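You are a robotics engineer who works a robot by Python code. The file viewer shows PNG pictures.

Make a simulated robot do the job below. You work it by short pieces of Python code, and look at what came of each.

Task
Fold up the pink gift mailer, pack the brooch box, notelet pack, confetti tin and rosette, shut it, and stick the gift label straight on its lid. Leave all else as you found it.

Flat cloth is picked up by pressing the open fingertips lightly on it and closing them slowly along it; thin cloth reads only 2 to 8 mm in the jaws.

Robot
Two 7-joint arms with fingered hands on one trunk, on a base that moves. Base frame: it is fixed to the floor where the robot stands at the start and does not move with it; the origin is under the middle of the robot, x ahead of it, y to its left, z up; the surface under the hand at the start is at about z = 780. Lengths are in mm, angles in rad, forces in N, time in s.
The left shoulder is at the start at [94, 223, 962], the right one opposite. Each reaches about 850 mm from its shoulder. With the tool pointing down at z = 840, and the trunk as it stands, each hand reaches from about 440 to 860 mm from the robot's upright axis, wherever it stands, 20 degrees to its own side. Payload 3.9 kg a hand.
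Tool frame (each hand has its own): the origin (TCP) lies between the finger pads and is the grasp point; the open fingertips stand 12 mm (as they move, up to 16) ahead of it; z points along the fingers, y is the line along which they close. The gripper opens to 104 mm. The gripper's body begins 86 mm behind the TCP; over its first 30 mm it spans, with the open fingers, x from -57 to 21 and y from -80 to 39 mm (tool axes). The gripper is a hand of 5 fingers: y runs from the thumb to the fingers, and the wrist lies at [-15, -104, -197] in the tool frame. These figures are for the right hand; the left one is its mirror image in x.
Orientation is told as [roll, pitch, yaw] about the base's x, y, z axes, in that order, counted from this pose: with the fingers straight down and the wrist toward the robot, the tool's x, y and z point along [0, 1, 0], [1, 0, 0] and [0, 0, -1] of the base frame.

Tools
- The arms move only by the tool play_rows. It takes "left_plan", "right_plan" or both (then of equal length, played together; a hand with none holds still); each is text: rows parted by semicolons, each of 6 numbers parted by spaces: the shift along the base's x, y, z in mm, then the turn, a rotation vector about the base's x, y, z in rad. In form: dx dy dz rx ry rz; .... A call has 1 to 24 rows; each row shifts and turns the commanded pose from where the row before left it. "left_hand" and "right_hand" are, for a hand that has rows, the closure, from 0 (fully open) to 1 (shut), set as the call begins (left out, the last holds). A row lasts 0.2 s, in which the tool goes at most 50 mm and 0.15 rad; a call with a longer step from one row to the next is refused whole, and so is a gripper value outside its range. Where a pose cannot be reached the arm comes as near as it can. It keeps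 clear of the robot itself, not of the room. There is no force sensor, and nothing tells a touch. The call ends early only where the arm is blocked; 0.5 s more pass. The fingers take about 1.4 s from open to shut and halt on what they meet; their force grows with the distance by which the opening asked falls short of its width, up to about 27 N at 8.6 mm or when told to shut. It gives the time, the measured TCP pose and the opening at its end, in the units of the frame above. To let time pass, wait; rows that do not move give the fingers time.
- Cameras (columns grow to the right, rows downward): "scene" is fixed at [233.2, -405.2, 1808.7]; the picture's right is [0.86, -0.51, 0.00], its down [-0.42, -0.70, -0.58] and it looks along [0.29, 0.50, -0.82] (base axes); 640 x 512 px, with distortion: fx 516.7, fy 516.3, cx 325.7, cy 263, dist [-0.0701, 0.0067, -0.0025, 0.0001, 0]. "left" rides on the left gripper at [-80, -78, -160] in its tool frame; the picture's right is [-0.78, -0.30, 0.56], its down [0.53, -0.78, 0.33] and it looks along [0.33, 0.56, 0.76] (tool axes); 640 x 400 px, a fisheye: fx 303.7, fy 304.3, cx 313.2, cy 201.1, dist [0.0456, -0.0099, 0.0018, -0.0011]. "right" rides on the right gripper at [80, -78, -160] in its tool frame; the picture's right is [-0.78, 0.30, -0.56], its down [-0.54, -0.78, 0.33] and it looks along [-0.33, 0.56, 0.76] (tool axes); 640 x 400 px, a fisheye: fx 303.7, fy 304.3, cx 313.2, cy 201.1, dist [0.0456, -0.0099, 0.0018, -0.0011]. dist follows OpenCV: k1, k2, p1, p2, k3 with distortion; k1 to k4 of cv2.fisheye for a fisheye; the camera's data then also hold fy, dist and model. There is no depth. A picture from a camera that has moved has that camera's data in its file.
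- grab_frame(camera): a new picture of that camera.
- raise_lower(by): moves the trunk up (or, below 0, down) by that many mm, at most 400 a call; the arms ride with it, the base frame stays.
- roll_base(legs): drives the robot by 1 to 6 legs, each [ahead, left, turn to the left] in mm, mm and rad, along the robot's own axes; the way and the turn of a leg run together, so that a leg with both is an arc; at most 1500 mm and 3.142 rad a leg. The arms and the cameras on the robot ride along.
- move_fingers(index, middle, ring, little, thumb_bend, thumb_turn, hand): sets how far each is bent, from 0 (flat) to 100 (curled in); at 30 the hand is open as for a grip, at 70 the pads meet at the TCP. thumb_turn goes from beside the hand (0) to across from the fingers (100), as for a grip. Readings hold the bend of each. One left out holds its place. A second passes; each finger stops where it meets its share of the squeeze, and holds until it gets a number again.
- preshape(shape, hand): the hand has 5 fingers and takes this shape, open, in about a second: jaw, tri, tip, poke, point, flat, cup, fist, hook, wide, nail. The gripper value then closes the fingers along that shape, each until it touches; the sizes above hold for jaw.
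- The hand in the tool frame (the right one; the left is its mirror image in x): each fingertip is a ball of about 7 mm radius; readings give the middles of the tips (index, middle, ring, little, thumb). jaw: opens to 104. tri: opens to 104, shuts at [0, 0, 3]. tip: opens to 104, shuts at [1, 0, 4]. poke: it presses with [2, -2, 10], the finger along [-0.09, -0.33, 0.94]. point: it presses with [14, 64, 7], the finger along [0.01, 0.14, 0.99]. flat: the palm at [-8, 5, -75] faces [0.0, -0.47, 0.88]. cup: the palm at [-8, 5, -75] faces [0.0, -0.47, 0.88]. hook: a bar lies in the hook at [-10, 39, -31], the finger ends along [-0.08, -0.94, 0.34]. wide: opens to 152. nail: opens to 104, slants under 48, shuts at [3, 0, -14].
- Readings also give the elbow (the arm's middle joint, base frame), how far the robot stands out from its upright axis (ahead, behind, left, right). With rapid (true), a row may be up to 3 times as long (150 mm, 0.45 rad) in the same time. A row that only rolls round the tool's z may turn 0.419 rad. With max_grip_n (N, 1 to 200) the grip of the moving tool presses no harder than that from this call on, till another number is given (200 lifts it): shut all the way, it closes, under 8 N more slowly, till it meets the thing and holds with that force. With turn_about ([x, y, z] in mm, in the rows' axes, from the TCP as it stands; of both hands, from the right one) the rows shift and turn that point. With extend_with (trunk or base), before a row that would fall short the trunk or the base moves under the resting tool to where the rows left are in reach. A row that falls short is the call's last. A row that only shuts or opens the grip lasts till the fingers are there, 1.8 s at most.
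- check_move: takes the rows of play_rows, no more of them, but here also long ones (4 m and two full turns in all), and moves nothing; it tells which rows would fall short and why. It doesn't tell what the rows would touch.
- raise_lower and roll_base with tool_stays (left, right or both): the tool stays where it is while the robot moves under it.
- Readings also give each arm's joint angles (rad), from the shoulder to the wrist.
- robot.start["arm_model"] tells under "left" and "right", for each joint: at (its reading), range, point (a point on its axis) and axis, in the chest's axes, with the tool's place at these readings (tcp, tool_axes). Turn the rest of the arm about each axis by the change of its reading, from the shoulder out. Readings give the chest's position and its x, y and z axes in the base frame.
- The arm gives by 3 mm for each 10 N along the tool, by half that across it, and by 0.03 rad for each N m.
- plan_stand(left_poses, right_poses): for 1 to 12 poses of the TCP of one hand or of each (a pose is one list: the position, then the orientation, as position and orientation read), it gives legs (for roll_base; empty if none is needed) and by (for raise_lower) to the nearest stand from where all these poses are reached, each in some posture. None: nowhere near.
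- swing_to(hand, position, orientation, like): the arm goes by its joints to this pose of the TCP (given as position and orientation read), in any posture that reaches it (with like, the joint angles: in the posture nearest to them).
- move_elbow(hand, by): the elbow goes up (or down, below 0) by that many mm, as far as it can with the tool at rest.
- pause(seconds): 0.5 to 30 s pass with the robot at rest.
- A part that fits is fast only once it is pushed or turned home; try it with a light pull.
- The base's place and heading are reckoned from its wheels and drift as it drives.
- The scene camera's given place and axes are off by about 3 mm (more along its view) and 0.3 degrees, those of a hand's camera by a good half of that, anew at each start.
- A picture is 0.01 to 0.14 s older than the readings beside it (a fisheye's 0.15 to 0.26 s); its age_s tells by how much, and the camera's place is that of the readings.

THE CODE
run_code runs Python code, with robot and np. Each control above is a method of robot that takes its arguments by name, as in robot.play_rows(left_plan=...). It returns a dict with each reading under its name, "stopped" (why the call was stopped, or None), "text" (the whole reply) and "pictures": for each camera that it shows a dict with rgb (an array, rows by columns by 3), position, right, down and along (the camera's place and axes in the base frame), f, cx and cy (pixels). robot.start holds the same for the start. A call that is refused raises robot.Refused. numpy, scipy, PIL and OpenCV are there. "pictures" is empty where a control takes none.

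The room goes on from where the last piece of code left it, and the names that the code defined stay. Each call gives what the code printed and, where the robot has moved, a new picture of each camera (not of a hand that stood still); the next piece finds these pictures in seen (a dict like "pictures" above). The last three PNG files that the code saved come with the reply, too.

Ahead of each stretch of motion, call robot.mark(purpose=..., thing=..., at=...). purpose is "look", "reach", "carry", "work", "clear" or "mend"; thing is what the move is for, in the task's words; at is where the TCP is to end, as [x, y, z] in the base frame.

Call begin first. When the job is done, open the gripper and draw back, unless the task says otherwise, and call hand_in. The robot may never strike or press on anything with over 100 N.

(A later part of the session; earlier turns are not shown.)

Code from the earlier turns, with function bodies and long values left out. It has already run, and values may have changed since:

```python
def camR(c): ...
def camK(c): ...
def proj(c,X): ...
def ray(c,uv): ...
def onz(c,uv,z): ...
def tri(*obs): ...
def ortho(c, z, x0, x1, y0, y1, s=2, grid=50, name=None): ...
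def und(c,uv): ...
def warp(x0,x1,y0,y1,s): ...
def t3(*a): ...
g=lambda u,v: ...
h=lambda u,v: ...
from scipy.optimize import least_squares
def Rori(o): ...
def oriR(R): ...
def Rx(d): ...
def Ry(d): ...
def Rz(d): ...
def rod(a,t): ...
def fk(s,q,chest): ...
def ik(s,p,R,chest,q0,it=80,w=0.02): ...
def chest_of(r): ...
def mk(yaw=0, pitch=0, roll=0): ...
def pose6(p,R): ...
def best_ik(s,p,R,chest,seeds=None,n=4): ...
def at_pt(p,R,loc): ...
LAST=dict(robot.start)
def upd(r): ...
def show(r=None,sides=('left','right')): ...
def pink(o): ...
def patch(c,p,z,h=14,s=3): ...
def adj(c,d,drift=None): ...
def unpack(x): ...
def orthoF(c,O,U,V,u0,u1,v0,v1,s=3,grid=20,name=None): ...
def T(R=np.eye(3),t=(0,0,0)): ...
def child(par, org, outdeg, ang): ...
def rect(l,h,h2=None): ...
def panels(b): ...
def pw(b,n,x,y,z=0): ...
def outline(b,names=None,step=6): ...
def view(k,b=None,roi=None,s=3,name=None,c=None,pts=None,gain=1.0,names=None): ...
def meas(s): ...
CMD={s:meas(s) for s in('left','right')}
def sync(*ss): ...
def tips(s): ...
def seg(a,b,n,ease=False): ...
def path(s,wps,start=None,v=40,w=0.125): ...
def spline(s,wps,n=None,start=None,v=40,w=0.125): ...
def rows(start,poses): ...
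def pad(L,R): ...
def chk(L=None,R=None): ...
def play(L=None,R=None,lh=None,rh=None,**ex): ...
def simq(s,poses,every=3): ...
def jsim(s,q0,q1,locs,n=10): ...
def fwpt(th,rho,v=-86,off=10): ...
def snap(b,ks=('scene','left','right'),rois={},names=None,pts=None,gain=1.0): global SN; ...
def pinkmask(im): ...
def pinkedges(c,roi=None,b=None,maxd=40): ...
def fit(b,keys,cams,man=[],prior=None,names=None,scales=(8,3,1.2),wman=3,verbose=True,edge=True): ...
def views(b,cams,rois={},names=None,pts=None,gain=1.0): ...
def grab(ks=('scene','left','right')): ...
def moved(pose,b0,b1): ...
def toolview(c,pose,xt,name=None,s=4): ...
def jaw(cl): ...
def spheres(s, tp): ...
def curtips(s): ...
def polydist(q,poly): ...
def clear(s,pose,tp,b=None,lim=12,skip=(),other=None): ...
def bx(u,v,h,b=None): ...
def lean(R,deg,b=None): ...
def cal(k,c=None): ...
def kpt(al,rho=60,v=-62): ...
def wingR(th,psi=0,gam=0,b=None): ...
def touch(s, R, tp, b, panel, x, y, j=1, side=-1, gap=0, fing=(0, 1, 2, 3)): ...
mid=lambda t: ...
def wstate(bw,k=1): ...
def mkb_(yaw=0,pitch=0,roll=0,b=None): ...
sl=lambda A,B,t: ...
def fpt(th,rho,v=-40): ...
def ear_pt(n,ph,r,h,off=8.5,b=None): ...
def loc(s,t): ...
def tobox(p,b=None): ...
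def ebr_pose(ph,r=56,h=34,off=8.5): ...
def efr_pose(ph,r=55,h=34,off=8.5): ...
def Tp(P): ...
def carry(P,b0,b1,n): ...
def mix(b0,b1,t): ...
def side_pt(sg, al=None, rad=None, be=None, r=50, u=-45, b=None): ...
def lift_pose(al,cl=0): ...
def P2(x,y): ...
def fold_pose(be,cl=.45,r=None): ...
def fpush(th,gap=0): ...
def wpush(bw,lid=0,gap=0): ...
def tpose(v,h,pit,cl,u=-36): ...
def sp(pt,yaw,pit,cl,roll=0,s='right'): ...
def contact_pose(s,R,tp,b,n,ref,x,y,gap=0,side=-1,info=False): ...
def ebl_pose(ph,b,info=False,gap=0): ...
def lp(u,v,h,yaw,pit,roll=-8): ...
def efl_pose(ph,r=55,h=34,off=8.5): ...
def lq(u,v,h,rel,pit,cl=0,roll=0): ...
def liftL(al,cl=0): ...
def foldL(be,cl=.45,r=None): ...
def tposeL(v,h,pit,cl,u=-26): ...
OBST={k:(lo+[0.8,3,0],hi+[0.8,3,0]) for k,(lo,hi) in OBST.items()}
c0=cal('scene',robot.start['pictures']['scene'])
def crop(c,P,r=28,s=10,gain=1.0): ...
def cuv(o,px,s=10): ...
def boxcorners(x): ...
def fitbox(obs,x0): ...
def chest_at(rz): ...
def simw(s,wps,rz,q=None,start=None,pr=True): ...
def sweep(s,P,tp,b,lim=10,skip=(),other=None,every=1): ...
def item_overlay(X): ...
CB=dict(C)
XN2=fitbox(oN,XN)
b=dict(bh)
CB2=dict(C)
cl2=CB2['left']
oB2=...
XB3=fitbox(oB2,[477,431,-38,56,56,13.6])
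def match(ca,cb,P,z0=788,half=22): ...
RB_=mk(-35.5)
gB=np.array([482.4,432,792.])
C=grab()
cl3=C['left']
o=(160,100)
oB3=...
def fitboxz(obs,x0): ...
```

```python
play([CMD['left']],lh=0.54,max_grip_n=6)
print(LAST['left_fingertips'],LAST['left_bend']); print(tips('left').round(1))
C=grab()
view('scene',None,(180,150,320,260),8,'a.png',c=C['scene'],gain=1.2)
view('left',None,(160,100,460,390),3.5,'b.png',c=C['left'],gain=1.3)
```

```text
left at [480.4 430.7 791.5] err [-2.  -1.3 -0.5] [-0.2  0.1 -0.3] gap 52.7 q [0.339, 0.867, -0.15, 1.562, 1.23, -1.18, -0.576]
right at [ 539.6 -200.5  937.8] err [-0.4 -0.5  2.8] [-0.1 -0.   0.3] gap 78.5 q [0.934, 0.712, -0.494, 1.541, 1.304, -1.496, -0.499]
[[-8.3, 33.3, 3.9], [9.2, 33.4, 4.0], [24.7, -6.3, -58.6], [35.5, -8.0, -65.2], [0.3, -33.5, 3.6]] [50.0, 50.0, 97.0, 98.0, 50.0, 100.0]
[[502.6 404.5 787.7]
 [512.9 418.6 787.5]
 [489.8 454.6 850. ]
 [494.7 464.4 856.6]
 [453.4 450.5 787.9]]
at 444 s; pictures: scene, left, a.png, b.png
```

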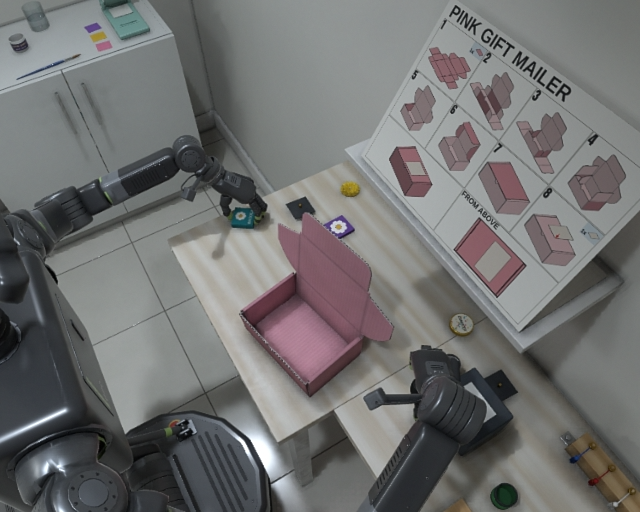

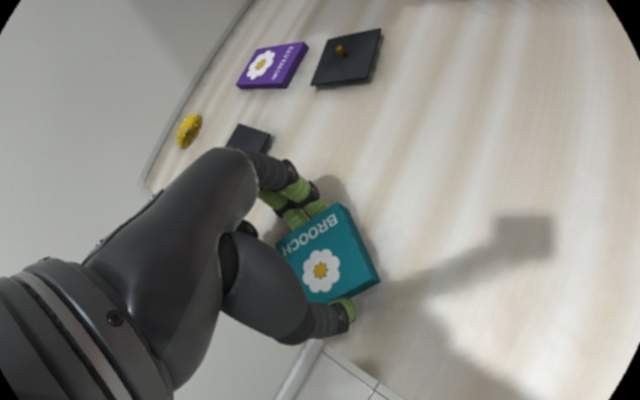

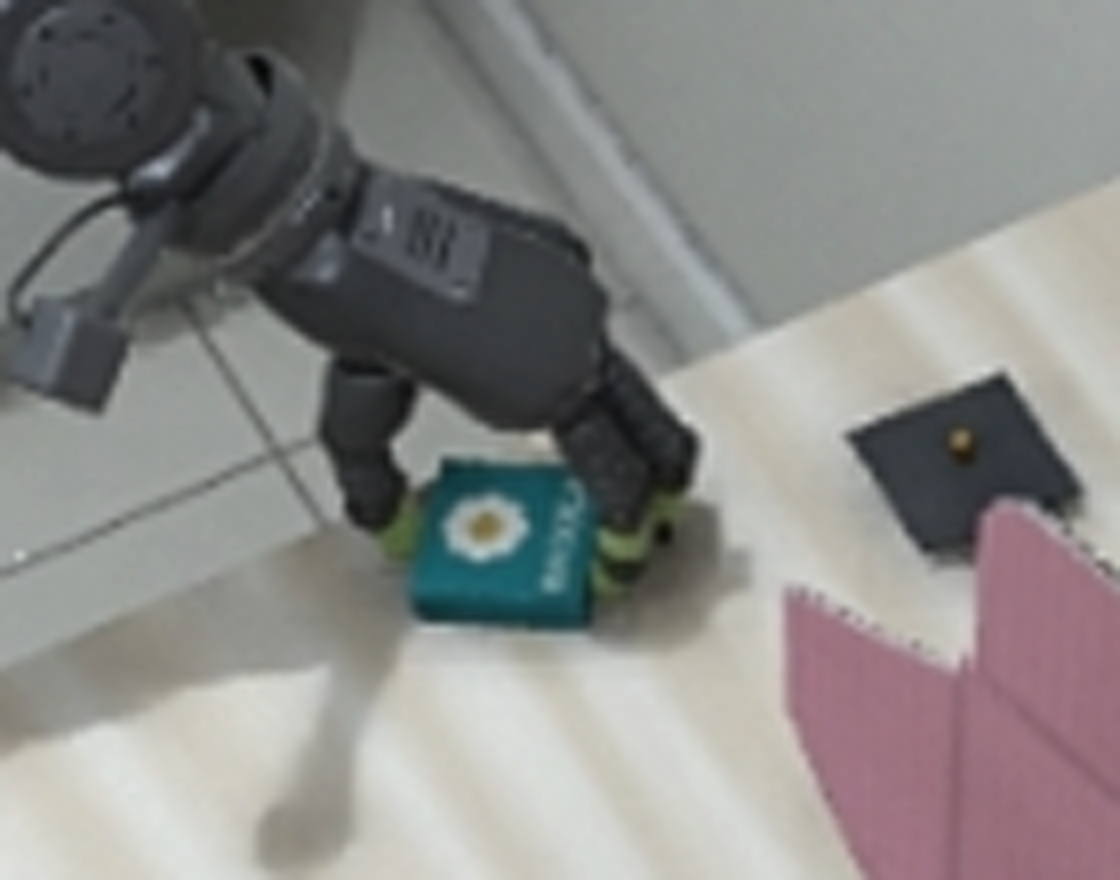

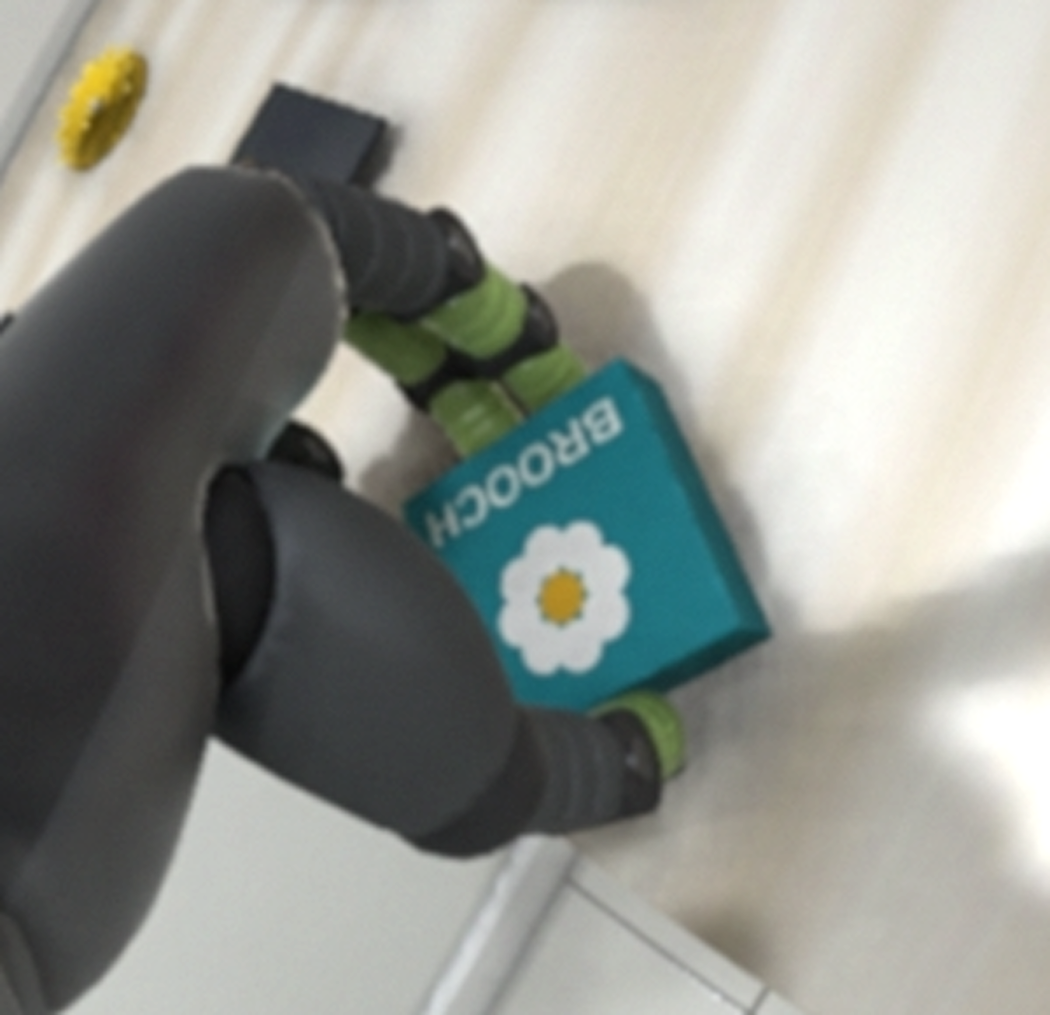

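```python
Y=b['yaw']
def tri_t(gap):
    y=gap/2+7; return np.array([[8.5,y,3.9],[-9,y,4.1],[-24.7,-6.5,-57],[-35.6,-8,-64],[0,-y,3.2]])
OBST.pop('brooch',None)
p0,R0_=CMD['left']
PL=spline('left',[(p0+[-2,-4,30],R0_),((440,320,880),mk(-18)),(bx(-12,130,110),mk(Y-8)),(bx(-4,-10,110),mk(Y)),(bx(0,-45,95),mk(Y))],v=36)
PD=seg(PL[-1],(bx(0,-45,12.7),mk(Y)),4,ease=True)
print(len(PL))
sweep('left',PL[1:]+PD,tri_t(53),b,lim=14,skip=('base',),other=([CMD['right']],jaw(.25)))
chk(PL+PD); simq('left',PL+PD)
print([tobox(p[0]).round(0) for p in PL[6:]])
```

```text
14
left 5 [414. 242. 890.] wl:m 13
left 16 [451.  10. 795.] bw:m 13; table:tT 4,mT 4,iT 4,m 9
every row is in reach
left fingertips at the last pose, as now bent (base frame): [[484.0, 8.0, 792.0], [481.0, 25.0, 792.0], [438.0, 33.0, 854.0], [435.0, 44.0, 861.0], [417.0, 3.0, 793.0]]
2 [ 0.33  0.91 -0.14  1.91  1.05 -1.29 -0.07] 0.0 0.0 elb [100. 525. 963.] wr [ 372.  435. 1061.]
5 [ 0.42  0.75 -0.33  2.24  0.66 -1.58  0.51] 0.0 0.0 elb [131. 486. 932.] wr [ 325.  310. 1084.]
8 [ 0.58  0.42 -0.66  2.3   0.24 -1.96  0.87] 0.0 0.0 elb [192. 392. 900.] wr [ 299.  182. 1090.]
11 [ 0.95  0.27 -1.09  2.04  0.33 -1.99  1.32] 0.0 0.0 elb [280. 340. 960.] wr [ 325.   69. 1090.]
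14 [ 0.97  0.11 -1.19  1.79  0.27 -1.9   1.39] 0.0 0.0 elb [290. 286. 961.] wr [ 345.    4. 1058.]
17 [ 0.89  0.13 -1.27  1.7   0.19 -1.75  1.43] 0.0 0.0 elb [271. 293. 938.] wr [345.   4. 992.]
[array([ 11., 189., 107.]), array([ -4., 157., 109.]), array([-13., 125., 110.]), array([-15.,  90., 110.]), array([-12.,  55., 110.]), array([ -8.,  20., 110.]), array([ -4., -14., 110.]), array([ -0., -45.,  95.])]
at 444 s; pictures: scene
```

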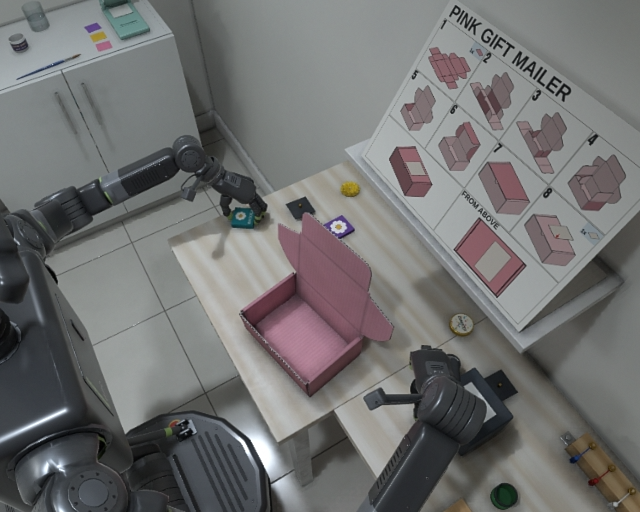

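```python
PL=spline('left',[(p0+[-2,-4,30],R0_),((428,320,880),mk(-18)),(bx(-16,130,110),mk(Y-8)),(bx(-4,-10,110),mk(Y)),(bx(0,-45,90),mk(Y))],v=36)
robot.mark(purpose='carry',thing='brooch box',at=[float(v) for v in bx(0,-45,12.7).round(0)])
play(PL)
C=grab()
view('scene',b,(190,190,420,420),5,'a.png',c=C['scene'],gain=1.2)
view('left',b,None,2,'b.png',c=C['left'],gain=1.3)
```

```text
left at [447.6   9.2 873.6] err [-3.1 -1.1  1.1] [ 0.2 -0.2 -0.1] gap 51.2 q [1.042, 0.122, -1.234, 1.819, 0.344, -1.923, 1.452]
right at [ 539.7 -201.7  938.1] err [-0.3 -1.7  3.1] [-0.1  0.  -0.2] gap 78.5 q [0.93, 0.714, -0.492, 1.548, 1.299, -1.492, -0.489]
at 448 s; pictures: scene, left, a.png, b.png
```

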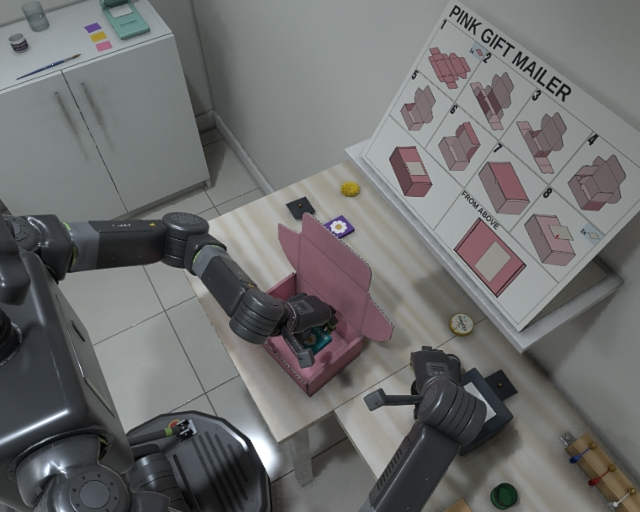

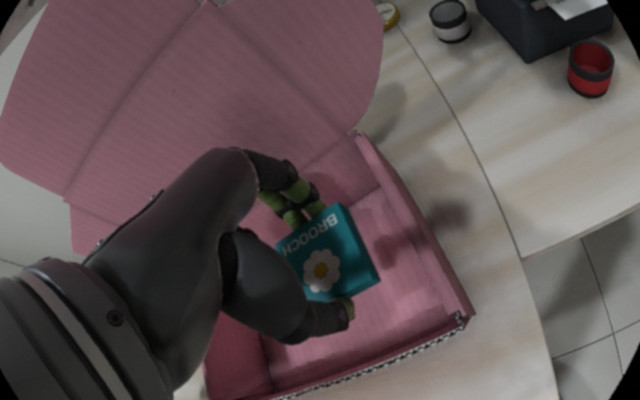

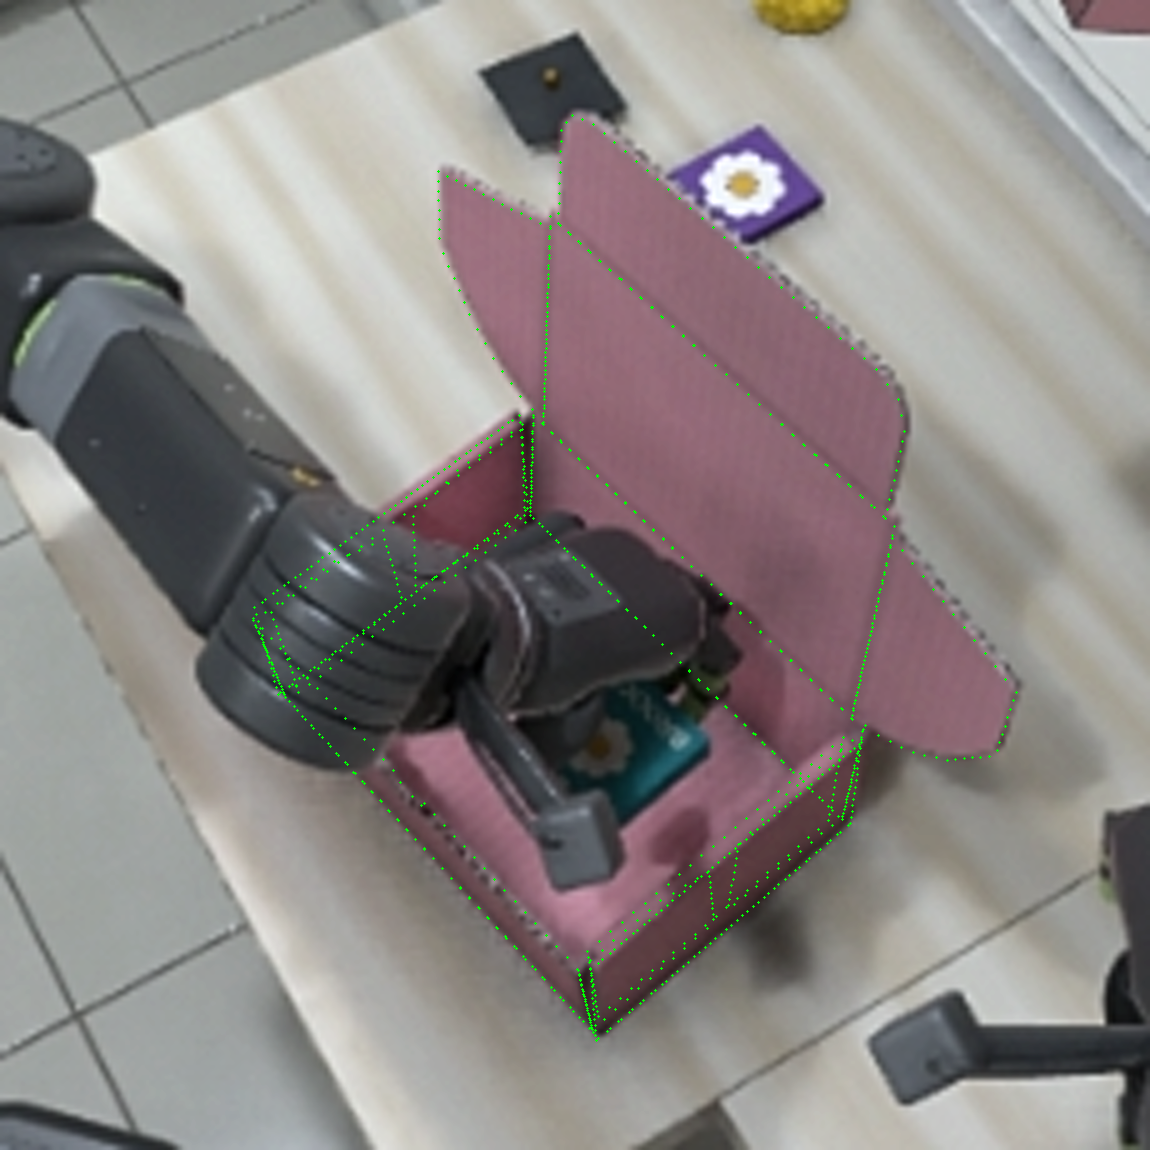

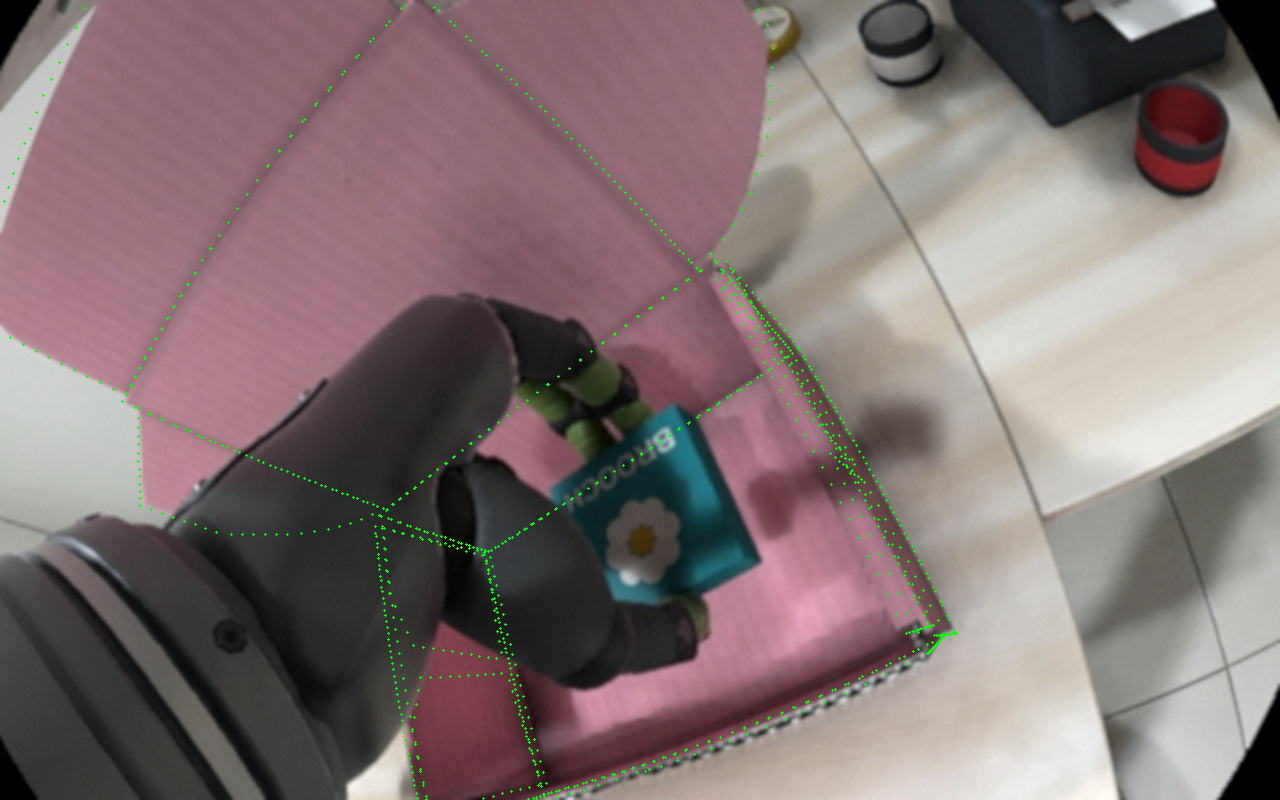

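```python
play(seg(CMD['left'],(bx(1,-45,12.7),mk(Y)),4,ease=True))
robot.mark(purpose='clear',thing='brooch box',at=[float(v) for v in bx(-5,-30,105).round(0)])
play([CMD['left']],lh=0.38)
C=grab()
view('left',b,None,2,'b.png',c=C['left'],gain=1.3)
print(tobox(tips('left')).round(1))
```

```text
left at [449.5  10.7 796.8] err [-2.2  0.2  1.6] [ 0.3 -0.1 -0.2] gap 51.1 q [0.942, 0.15, -1.33, 1.719, 0.248, -1.749, 1.492]
right at [ 539.8 -201.7  938.2] err [-0.2 -1.7  3.2] [-0.1  0.  -0.2] gap 78.5 q [0.932, 0.714, -0.492, 1.548, 1.299, -1.494, -0.487]
left at [449.6  10.8 797.2] err [-2.1  0.3  2. ] [ 0.2 -0.2 -0.1] gap 63.3 q [0.942, 0.15, -1.328, 1.721, 0.25, -1.751, 1.492]
right at [ 539.8 -201.7  938.1] err [-0.2 -1.7  3.1] [-0.1  0.  -0.2] gap 78.5 q [0.932, 0.714, -0.492, 1.548, 1.299, -1.494, -0.489]
[[ 38.1 -52.9  10.2]
 [ 37.4 -35.6  10.7]
 [ -8.3 -20.4  70.8]
 [ -9.   -8.1  76.8]
 [-41.3 -44.5  11.8]]
at 451 s; pictures: scene, left, b.png
```

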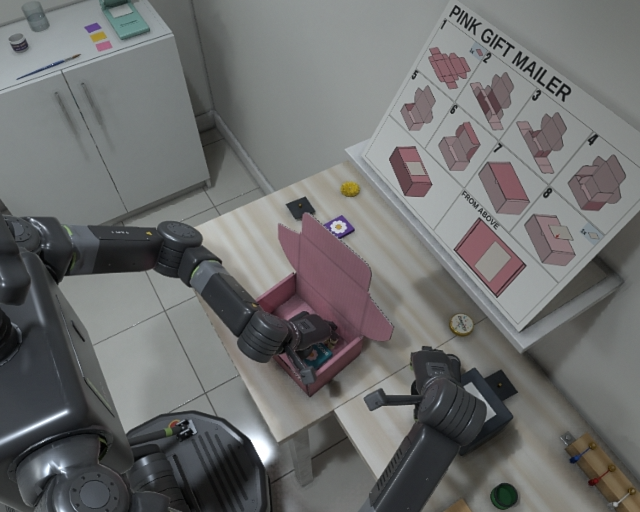

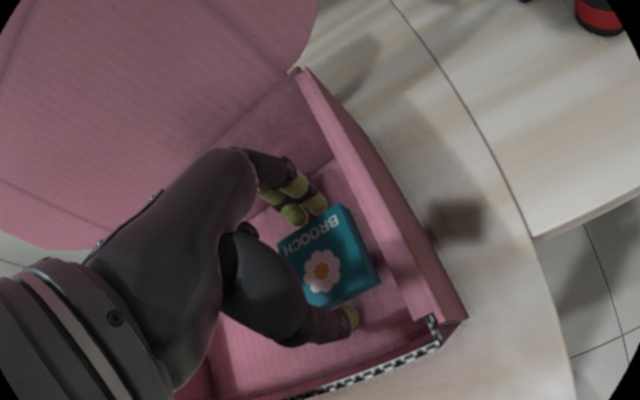

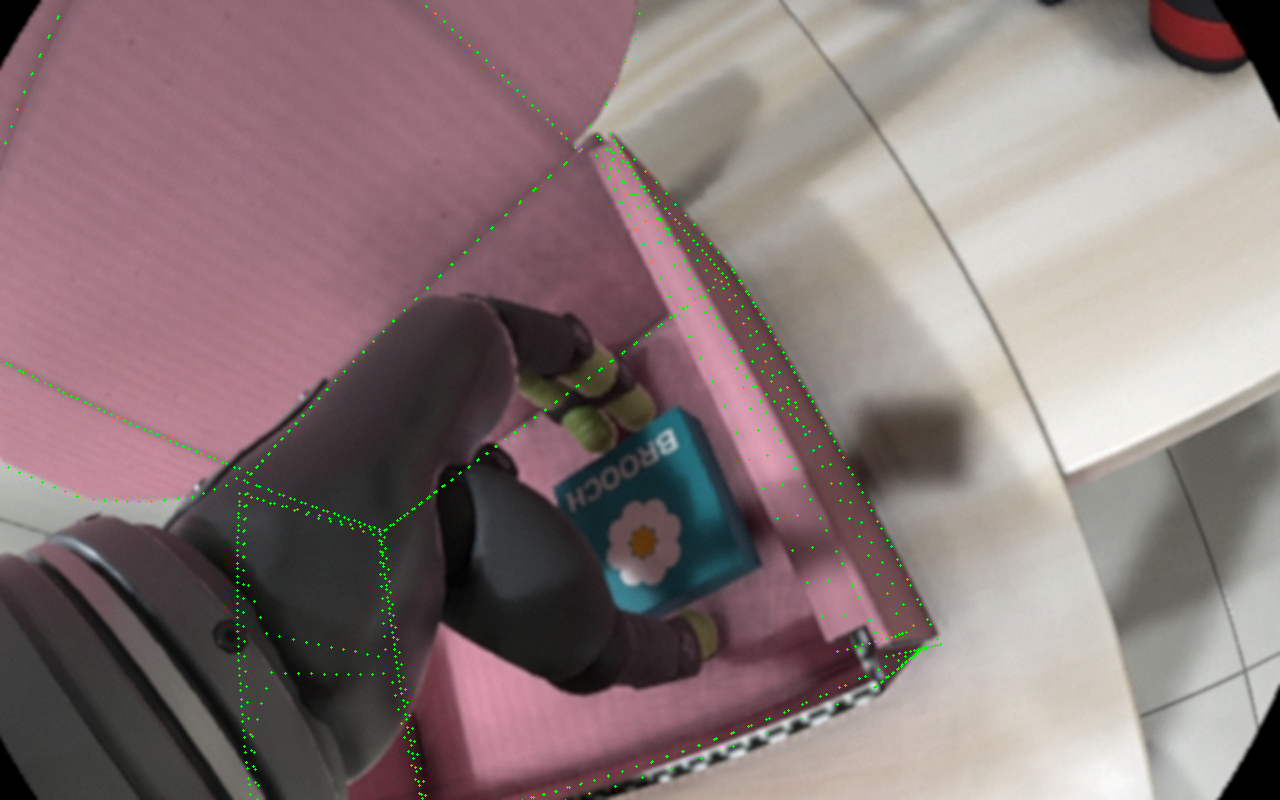

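```python
p0,R0_=CMD['left']
PL=spline('left',[(bx(0,-45,55),R0_),(bx(-6,-10,108),R0_),(bx(-18,130,128),mk(Y-25)),((428,320,945),mk(-50)),((545,350,970),mk(-86))],v=40)
print(len(PL))
sweep('left',PL,tri_t(64),b,lim=18,skip=('base',))
chk(PL); simq('left',PL)
q,_=simw('left',[PL[-1]],170,pr=True)
q,cur=simw('left',[((545,350,855),mk(-86))],55,q=q,start=((545,350,855),mk(-86)))
simw('left',[((664,280,835),mk(-86)),((664,280,791),mk(-86)),((560,330,870),mk(-70)),(bx(-16,130,110),mk(Y-10)),(bx(0,32,100),mk(Y)),(bx(0,32,12),mk(Y)),(bx(-16,130,110),mk(Y-10)),((560,350,880),mk(0)),((770,380,792),mk(0))],55,q=q,start=cur)
for yw in (0,20,40):
    print(yw); simw('right',[((700,-150,865),mk(yw)),((767,-95,792),mk(yw))],55)
```

```text
17
left 0 [451.  10. 834.] bw:m 15; lid:m 13
every row is in reach
left fingertips at the last pose, as now bent (base frame): [[538.0, 310.0, 967.0], [556.0, 312.0, 967.0], [569.0, 359.0, 1027.0], [580.0, 360.0, 1033.0], [542.0, 390.0, 968.0]]
2 [ 1.04  0.24 -1.18  1.97  0.4  -1.95  1.42] 0.0 0.0 elb [297. 328. 982.] wr [ 330.   46. 1090.]
5 [ 0.97  0.74 -1.04  2.32  0.65 -1.65  1.08] 0.0 0.0 elb [ 231.  475. 1007.] wr [ 299.  196. 1105.]
8 [ 0.93  1.17 -0.88  2.25  1.12 -1.17  0.46] 0.0 0.0 elb [ 140.  562. 1073.] wr [ 324.  327. 1124.]
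11 [ 0.98  1.25 -0.84  1.97  1.62 -1.12 -0.3 ] 0.0 0.0 elb [ 124.  573. 1094.] wr [ 377.  413. 1144.]
14 [ 1.13  1.02 -0.83  1.53  1.79 -1.43 -0.85] 0.0 0.0 elb [ 192.  538. 1078.] wr [ 470.  449. 1159.]
16 [ 1.31  0.77 -0.88  1.07  1.77 -1.66 -1.22] 0.0 0.0 elb [ 261.  484. 1090.] wr [ 553.  455. 1167.]
[545. 350. 970.] [ 1.39  0.81 -1.06  1.08  1.88 -1.59 -1.23] err 0.1 elb [ 258.  493. 1108.] sw 561
[545 350 855] [ 1.49  0.95 -0.99  1.35  1.91 -1.58 -1.1 ] err 0.0 elb [269. 526. 973.] sw 517
[664 280 835] [ 1.66  0.45 -1.07  0.63  1.77 -1.59 -1.34] err 0.1 elb [371. 399. 994.] sw 611
[664 280 791] [ 1.59  0.45 -1.07  0.62  1.77 -1.53 -1.39] err 0.0 elb [369. 397. 973.] sw 612
[560 330 870] [ 1.5   0.96 -0.99  1.46  1.82 -1.43 -0.77] err 0.0 elb [265. 529. 977.] sw 497
[400. 179. 892.] [ 1.68  0.75 -1.15  2.47  1.12 -1.9   1.55] err 0.1 elb [ 322.  480. 1004.] sw 246
[435.  86. 882.] [ 1.77  0.37 -1.35  2.19  1.05 -1.99  1.82] err 0.0 elb [ 383.  372. 1022.] sw 325
[435.  86. 794.] [ 1.62  0.4  -1.53  2.2   0.82 -1.88  1.87] err 0.0 elb [377. 378. 973.] sw 322
[400. 179. 892.] [ 1.79  0.78 -1.27  2.47  1.15 -1.82  1.59] err 0.0 elb [ 317.  487. 1030.] sw 246
[560 350 880] [ 1.68  1.12 -1.26  1.9   1.15 -1.32  0.78] err 0.0 elb [ 229.  556. 1012.] sw 399
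[770 380 792] [ 1.64  0.51 -1.28  0.67  1.23 -0.96  0.16] err 0.1 elb [363. 415. 986.] sw 608
0
[ 700 -150  865] [ 1.39  0.41 -0.68  1.32  0.62 -1.54  0.48] err 0.0 elb [ 362. -295.  919.] sw 523
[767 -95 792] [ 1.45  0.17 -0.76  0.83  0.53 -1.23  0.43] err 0.0 elb [ 386. -217.  928.] sw 593
20
[ 700 -150  865] [ 1.39  0.44 -0.63  1.25  0.84 -1.45  0.09] err 0.0 elb [ 360. -304.  921.] sw 534
[767 -95 792] [ 1.46  0.19 -0.7   0.74  0.76 -1.16 -0.04] err 0.0 elb [ 387. -224.  934.] sw 601
40
[ 700 -150  865] [ 1.43  0.42 -0.6   1.1   1.05 -1.45 -0.34] err 0.0 elb [ 365. -300.  933.] sw 559
[767 -95 792] [ 1.56  0.13 -0.65  0.45  1.01 -1.15 -0.6 ] err 0.0 elb [ 396. -206.  966.] sw 623
at 451 s; pictures: scene
```

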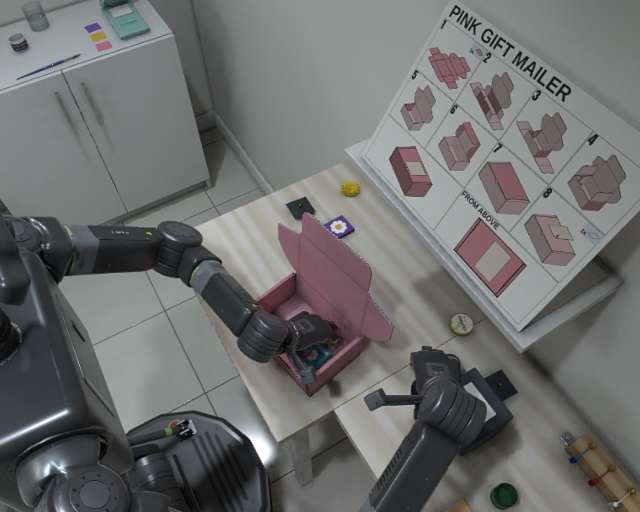

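```python
robot.mark(purpose='reach',thing='notelet pack',at=[664,280,835])
play(PL[:5])
play(PL[5:],lh=0.25)
r=upd(robot.raise_lower(by=-115,tool_stays='right')); show(); print(LAST['chest position'],LAST['trunk travel left (down, up)'])
```

```text
left at [407.8 122.9 902.9] err [-0.8 -1.  -1.1] [ 0.1 -0.   0.1] gap 63.6 q [1.119, 0.593, -1.23, 2.251, 0.607, -1.744, 1.326]
right at [ 540.2 -202.   937.6] err [ 0.2 -2.   2.6] [-0.1  0.  -0.2] gap 78.5 q [0.932, 0.712, -0.492, 1.545, 1.3, -1.492, -0.49]
left at [541.6 351.1 971.4] err [-3.4  1.1  1.4] [0.1 0.  0.2] gap 77.3 q [1.368, 0.82, -1.007, 1.115, 1.857, -1.607, -1.208]
right at [ 539.  -200.4  937.5] err [-1.  -0.4  2.5] [-0.2 -0.1 -0.2] gap 78.5 q [0.932, 0.716, -0.49, 1.552, 1.3, -1.496, -0.485]
stopped: None t 457.9
left [545.0, 351.0, 856.0] [0.0, 0.002, -1.5] gap 77.3 q [1.223, 0.766, -0.482, 1.333, 1.604, -1.831, -1.066] elb [280.0, 489.3, 921.8]
right [540.4, -201.1, 938.4] [-0.003, 0.002, 0.956] gap 78.5 q [1.274, 0.738, -0.41, 1.676, 1.407, -1.754, -0.29] elb [295.3, -393.0, 927.3]
[29.1, 45.8, 1036.5] [-155.0, 236.0]
at 458 s; pictures: scene, left
```

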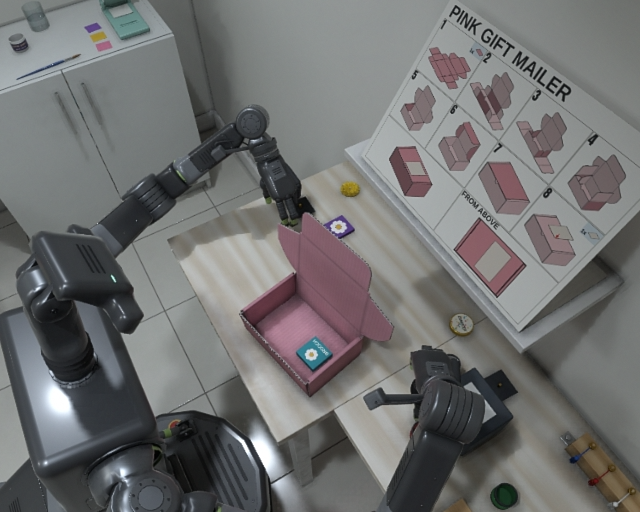

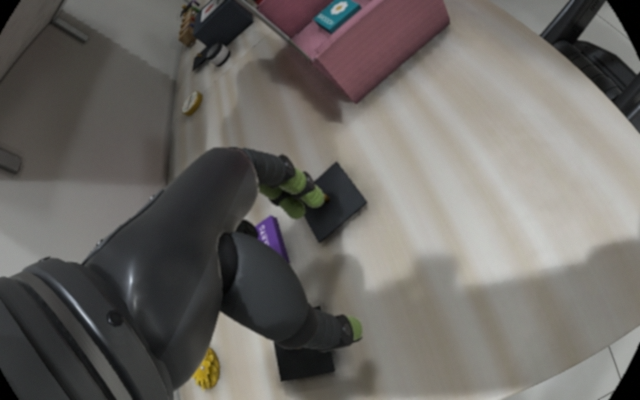

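```python
sync()
RN=mk(-86.2)
PL=spline('left',[((610,305,850),RN),((665,279.5,826),RN)],v=34)
sweep('left',PL,tri_t(77),b,lim=20); simq('left',PL)
play(PL)
C=grab(); CN=dict(C)
view('scene',None,(280,150,400,270),8,'a.png',c=C['scene'],gain=1.2)
view('left',None,(160,100,460,390),3.5,'b.png',c=C['left'],gain=1.3,pts=item_overlay(XN2))
```

```text
2 [ 1.41  0.53 -0.6   0.97  1.47 -1.77 -1.19] 0.0 0.0 elb [340. 426. 943.] wr [ 624.  407. 1046.]
4 [ 1.56  0.35 -0.67  0.52  1.39 -1.69 -1.41] 0.0 0.0 elb [374. 369. 980.] wr [ 673.  385. 1023.]
left at [666.4 277.5 826.3] err [ 1.4 -2.   0.3] [-0.   0.2  0.1] gap 77.3 q [1.555, 0.363, -0.684, 0.559, 1.412, -1.689, -1.384]
right at [ 540.3 -201.1  937.9] err [-0.1  0.  -0.5] [0. 0. 0.] gap 78.5 q [1.276, 0.738, -0.408, 1.679, 1.408, -1.756, -0.288]
at 459 s; pictures: scene, left, a.png, b.png
```

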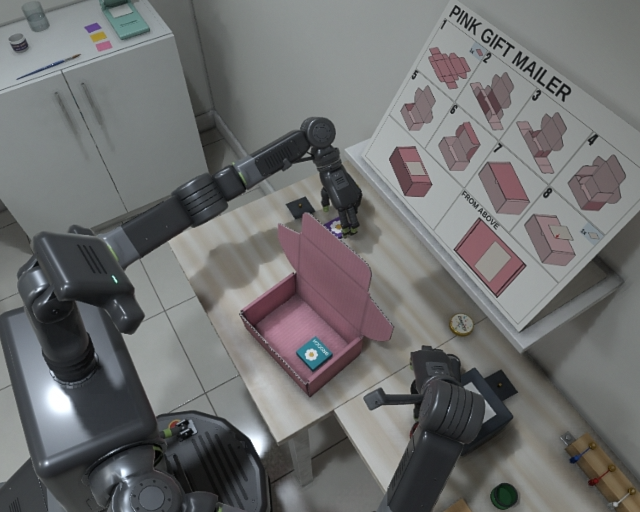

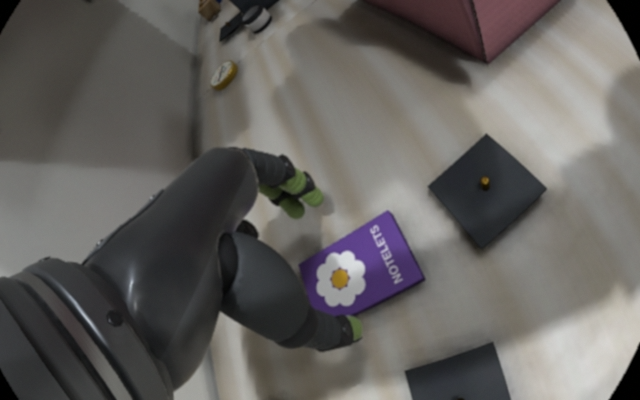

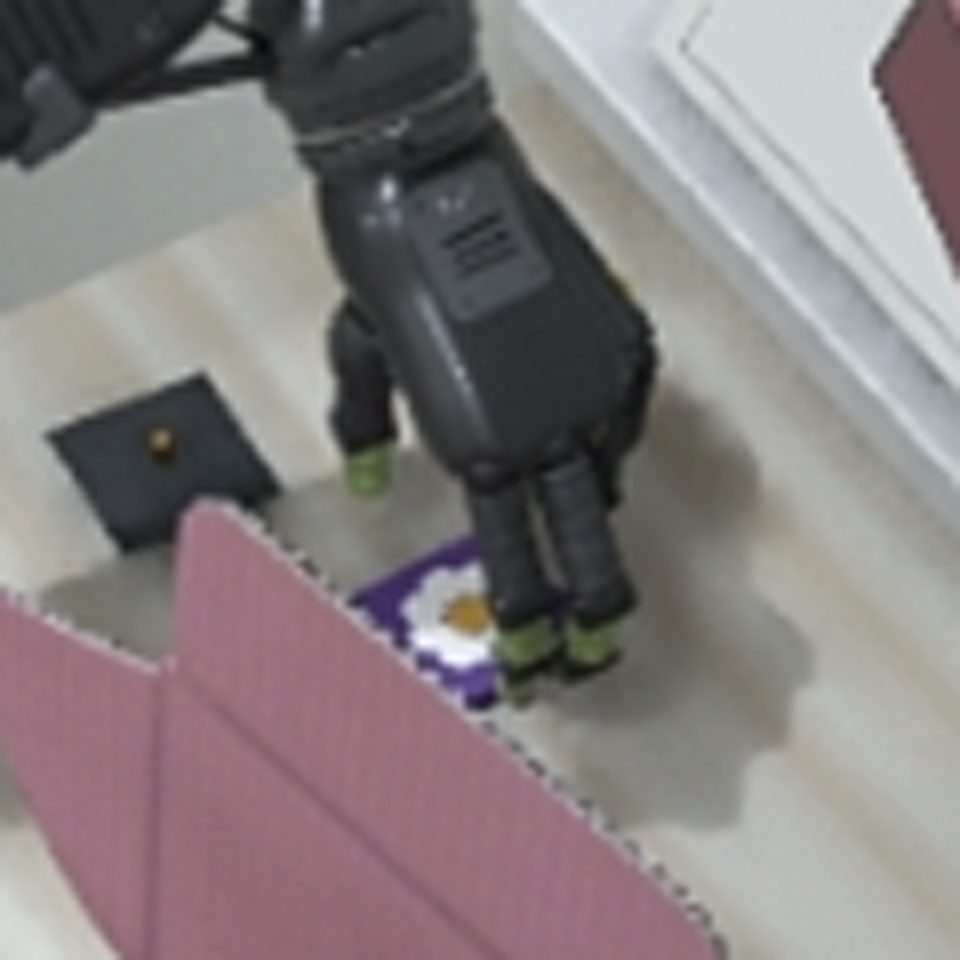

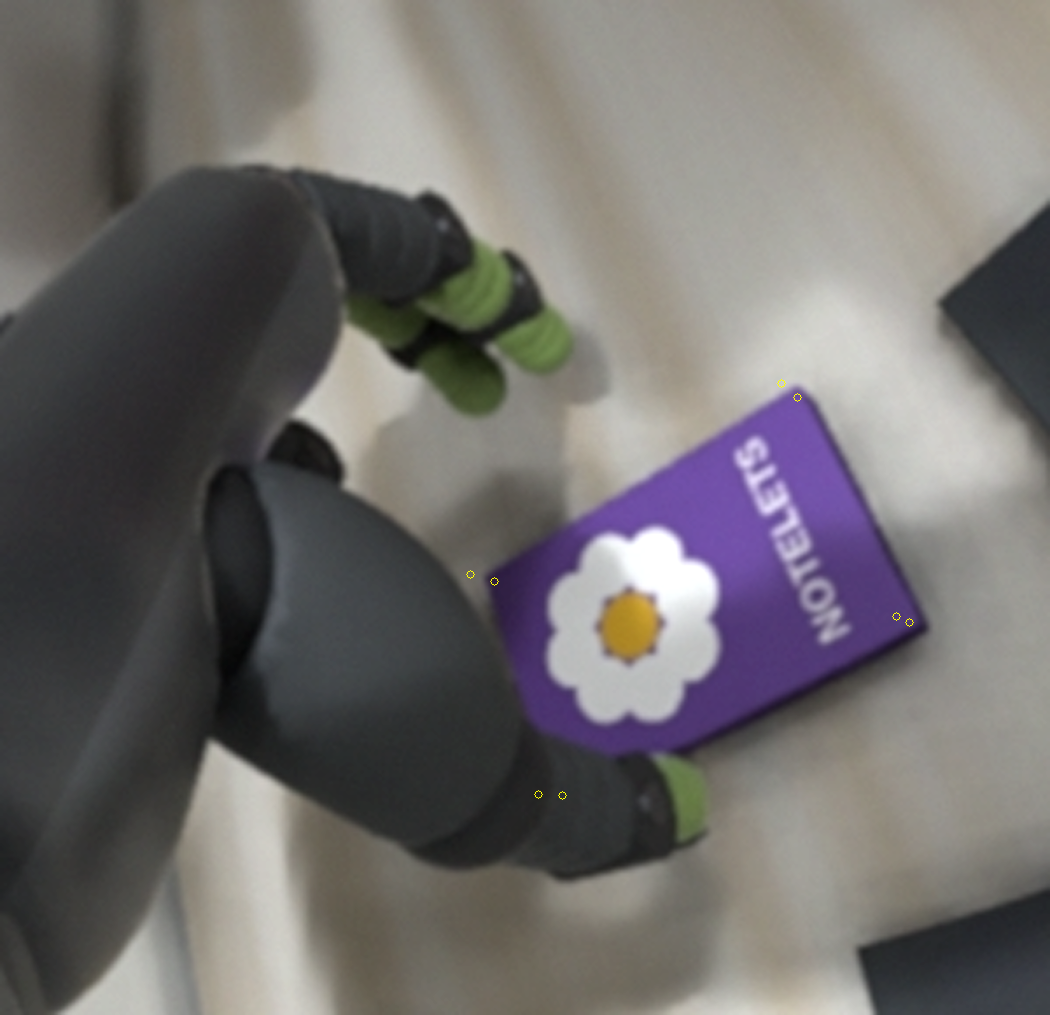

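```python
cl=CN['left']; o=(160,100)
oN2=[(cl,1,3,cuv(o,(800,384),3.5)),(cl,1,0,cuv(o,(914,623),3.5)),(cl,0,0,cuv(o,(929,630),3.5)),(cl,1,2,cuv(o,(486,577),3.5)),(cl,0,3,cuv(o,(816,400),3.5))]
XN3=fitbox(oN2,XN2)
err=meas('left')[0]-CMD['left'][0]
RN=mk(XN3[2]-90); gN=np.array([XN3[0]-err[0],XN3[1]-err[1],790.])
print(gN)
robot.mark(purpose='reach',thing='notelet pack',at=[float(v) for v in gN.round(0)])
play(seg(CMD['left'],(gN,RN),3,ease=True))
print(LAST['left_fingertips'],LAST['left_bend']); print(tips('left').round(1))
C=grab()
view('left',None,(160,100,460,390),3.5,'b.png',c=C['left'],gain=1.3,pts=item_overlay(XN3))
```

```text
[662.4 281.7   3.4  84.8  54.8  10.2] 0.58
[660.979 283.652 790.   ]
left at [661.5 283.9 791.5] err [0.5 0.2 1.5] [-0.4 -0.2 -0.1] gap 77.3 q [1.487, 0.377, -0.672, 0.574, 1.41, -1.655, -1.429]
right at [ 540.3 -201.4  937.9] err [-0.1 -0.3 -0.5] [0. 0. 0.] gap 78.5 q [1.276, 0.738, -0.41, 1.677, 1.407, -1.754, -0.288]
[[-8.4, 46.1, 3.9], [8.6, 46.2, 3.8], [25.2, -6.9, -54.9], [36.3, -7.8, -62.0], [-0.9, -46.9, 2.8]] [40.0, 40.0, 95.0, 96.0, 40.0, 99.0]
[[655.8 237.4 787.9]
 [672.8 238.2 788.1]
 [686.1 292.7 846.4]
 [697.1 294.3 853.5]
 [657.9 330.6 788.3]]
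at 460 s; pictures: scene, left, b.png
```

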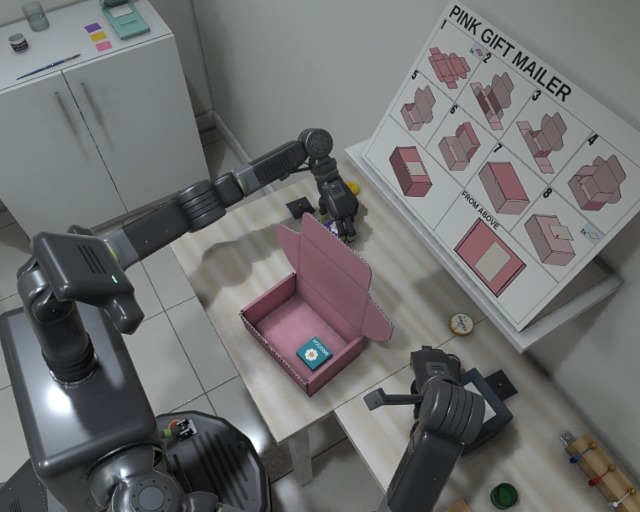

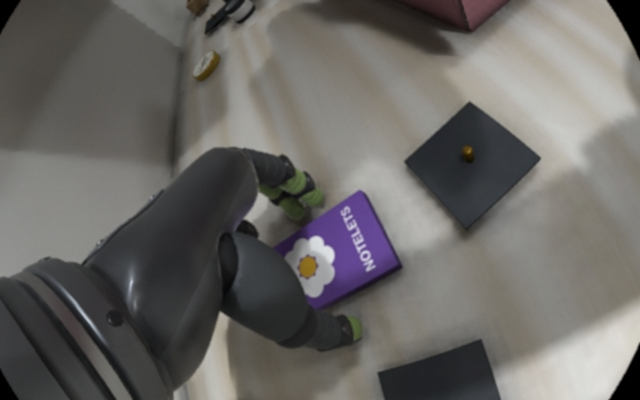

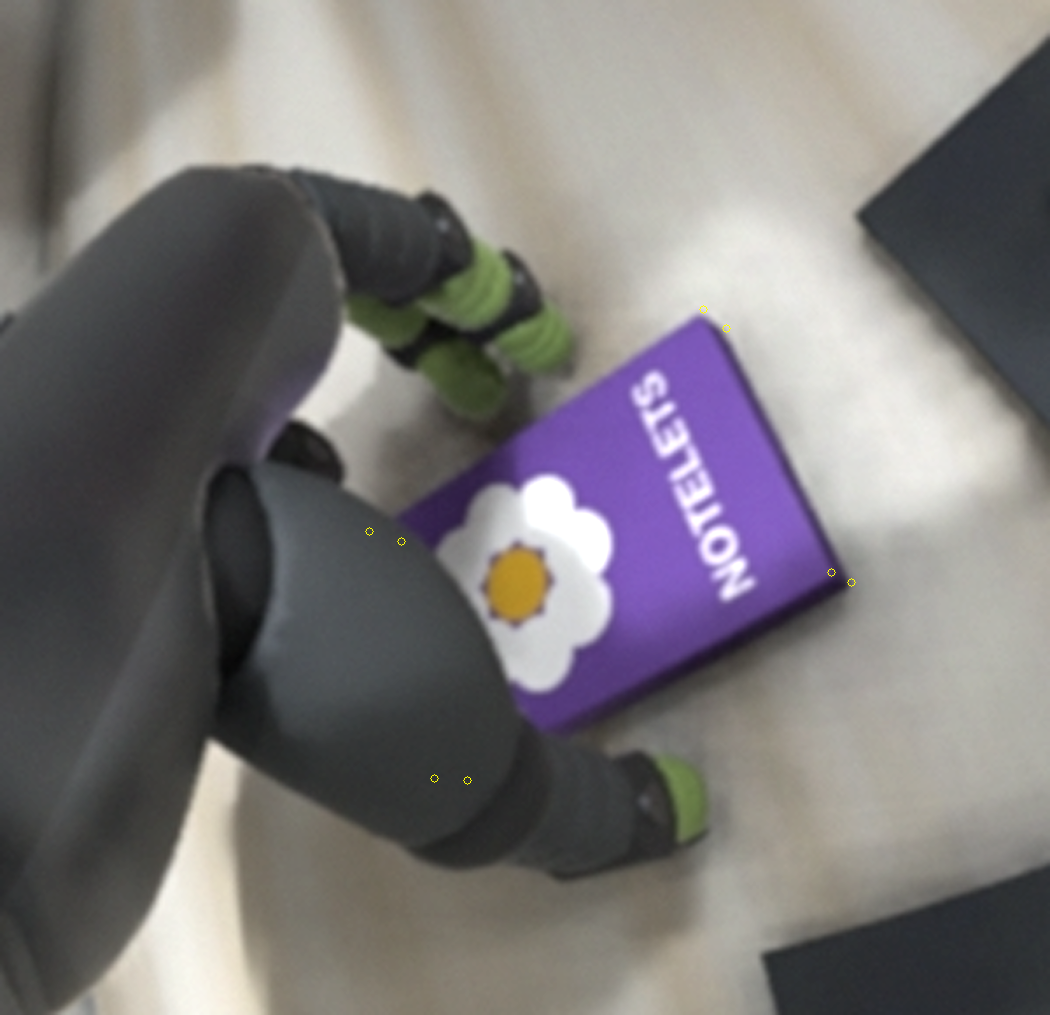

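```python
play([CMD['left']],lh=0.55,max_grip_n=6)
print(LAST['left_fingertips'],LAST['left_bend']); print(tips('left').round(1))
C=grab()
view('left',None,(160,100,460,390),3.5,'b.png',c=C['left'],gain=1.3,pts=item_overlay(XN3))
OBST.pop('note',None)
p0,R0_=CMD['left']
PL=spline('left',[(p0+[-4,0,30],R0_),((590,325,865),mk(-82)),((470,330,892),mk(-75)),((410,230,895),mk(-70)),(bx(-8,85,110),mk(-45)),(bx(-2,40,104),mk(-8)),(bx(0,32,85),mk(Y))],v=36)
PD=seg(PL[-1],(bx(0,32,12.5),mk(Y)),4,ease=True)
print(len(PL))
sweep('left',PL[1:]+PD,tri_t(53),b,lim=16,skip=('base',))
simq('left',PL+PD)
```

```text
left at [661.2 284.5 792.1] err [0.2 0.8 2.1] [ 0.  -0.1 -0.1] gap 53.1 q [1.491, 0.377, -0.675, 0.571, 1.407, -1.656, -1.429]
right at [ 541.9 -202.1  938.3] err [ 1.5 -1.  -0.1] [ 0.1  0.1 -0. ] gap 78.5 q [1.276, 0.738, -0.41, 1.676, 1.407, -1.754, -0.29]
[[-8.8, 33.4, 3.9], [9.3, 33.0, 4.3], [25.3, -6.8, -57.9], [35.4, -8.7, -64.1], [-0.2, -35.5, 3.6]] [50.0, 50.0, 97.0, 98.0, 49.0, 100.0]
[[654.4 250.6 788.2]
 [672.4 252.1 787.8]
 [685.9 292.8 850.1]
 [695.9 295.3 856.3]
 [658.9 319.9 788.5]]
22
left 22 [435.  86. 831.] lid:m 16
left 23 [435.  86. 810.] bw:m 14
left 24 [435.  86. 795.] bw:m 13; ils:l 16; il:l 14; table:tT 4,mT 4,iT 4,m 9
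2 [ 1.38  0.61 -0.58  1.07  1.5  -1.78 -1.11] 0.0 0.0 elb [327. 446. 940.] wr [ 606.  426. 1057.]
5 [ 1.14  0.87 -0.41  1.64  1.66 -1.76 -0.74] 0.0 0.0 elb [252. 513. 915.] wr [ 489.  435. 1086.]
8 [ 1.    0.96 -0.34  2.05  1.69 -1.65 -0.38] 0.0 0.0 elb [217. 532. 908.] wr [ 405.  381. 1092.]
11 [ 1.14  0.77 -0.55  2.24  1.4  -1.63  0.16] 0.0 0.0 elb [272. 488. 899.] wr [ 370.  275. 1091.]
14 [ 1.25  0.57 -0.74  2.3   1.07 -1.77  0.67] 0.0 0.0 elb [318. 435. 902.] wr [ 346.  198. 1089.]
17 [ 1.32  0.42 -0.88  2.28  0.85 -1.98  1.06] 0.0 0.0 elb [347. 387. 908.] wr [ 333.  142. 1086.]
20 [ 1.6   0.41 -1.24  2.21  0.92 -1.99  1.62] 0.0 0.0 elb [371. 380. 984.] wr [ 329.   94. 1073.]
23 [ 1.61  0.39 -1.42  2.19  0.87 -1.94  1.81] 0.0 0.0 elb [373. 376. 984.] wr [ 330.   79. 1028.]
25 [ 1.56  0.4  -1.5   2.19  0.78 -1.89  1.83] 0.0 0.0 elb [368. 379. 965.] wr [330.  79. 992.]
at 461 s; pictures: scene, left, b.png
```

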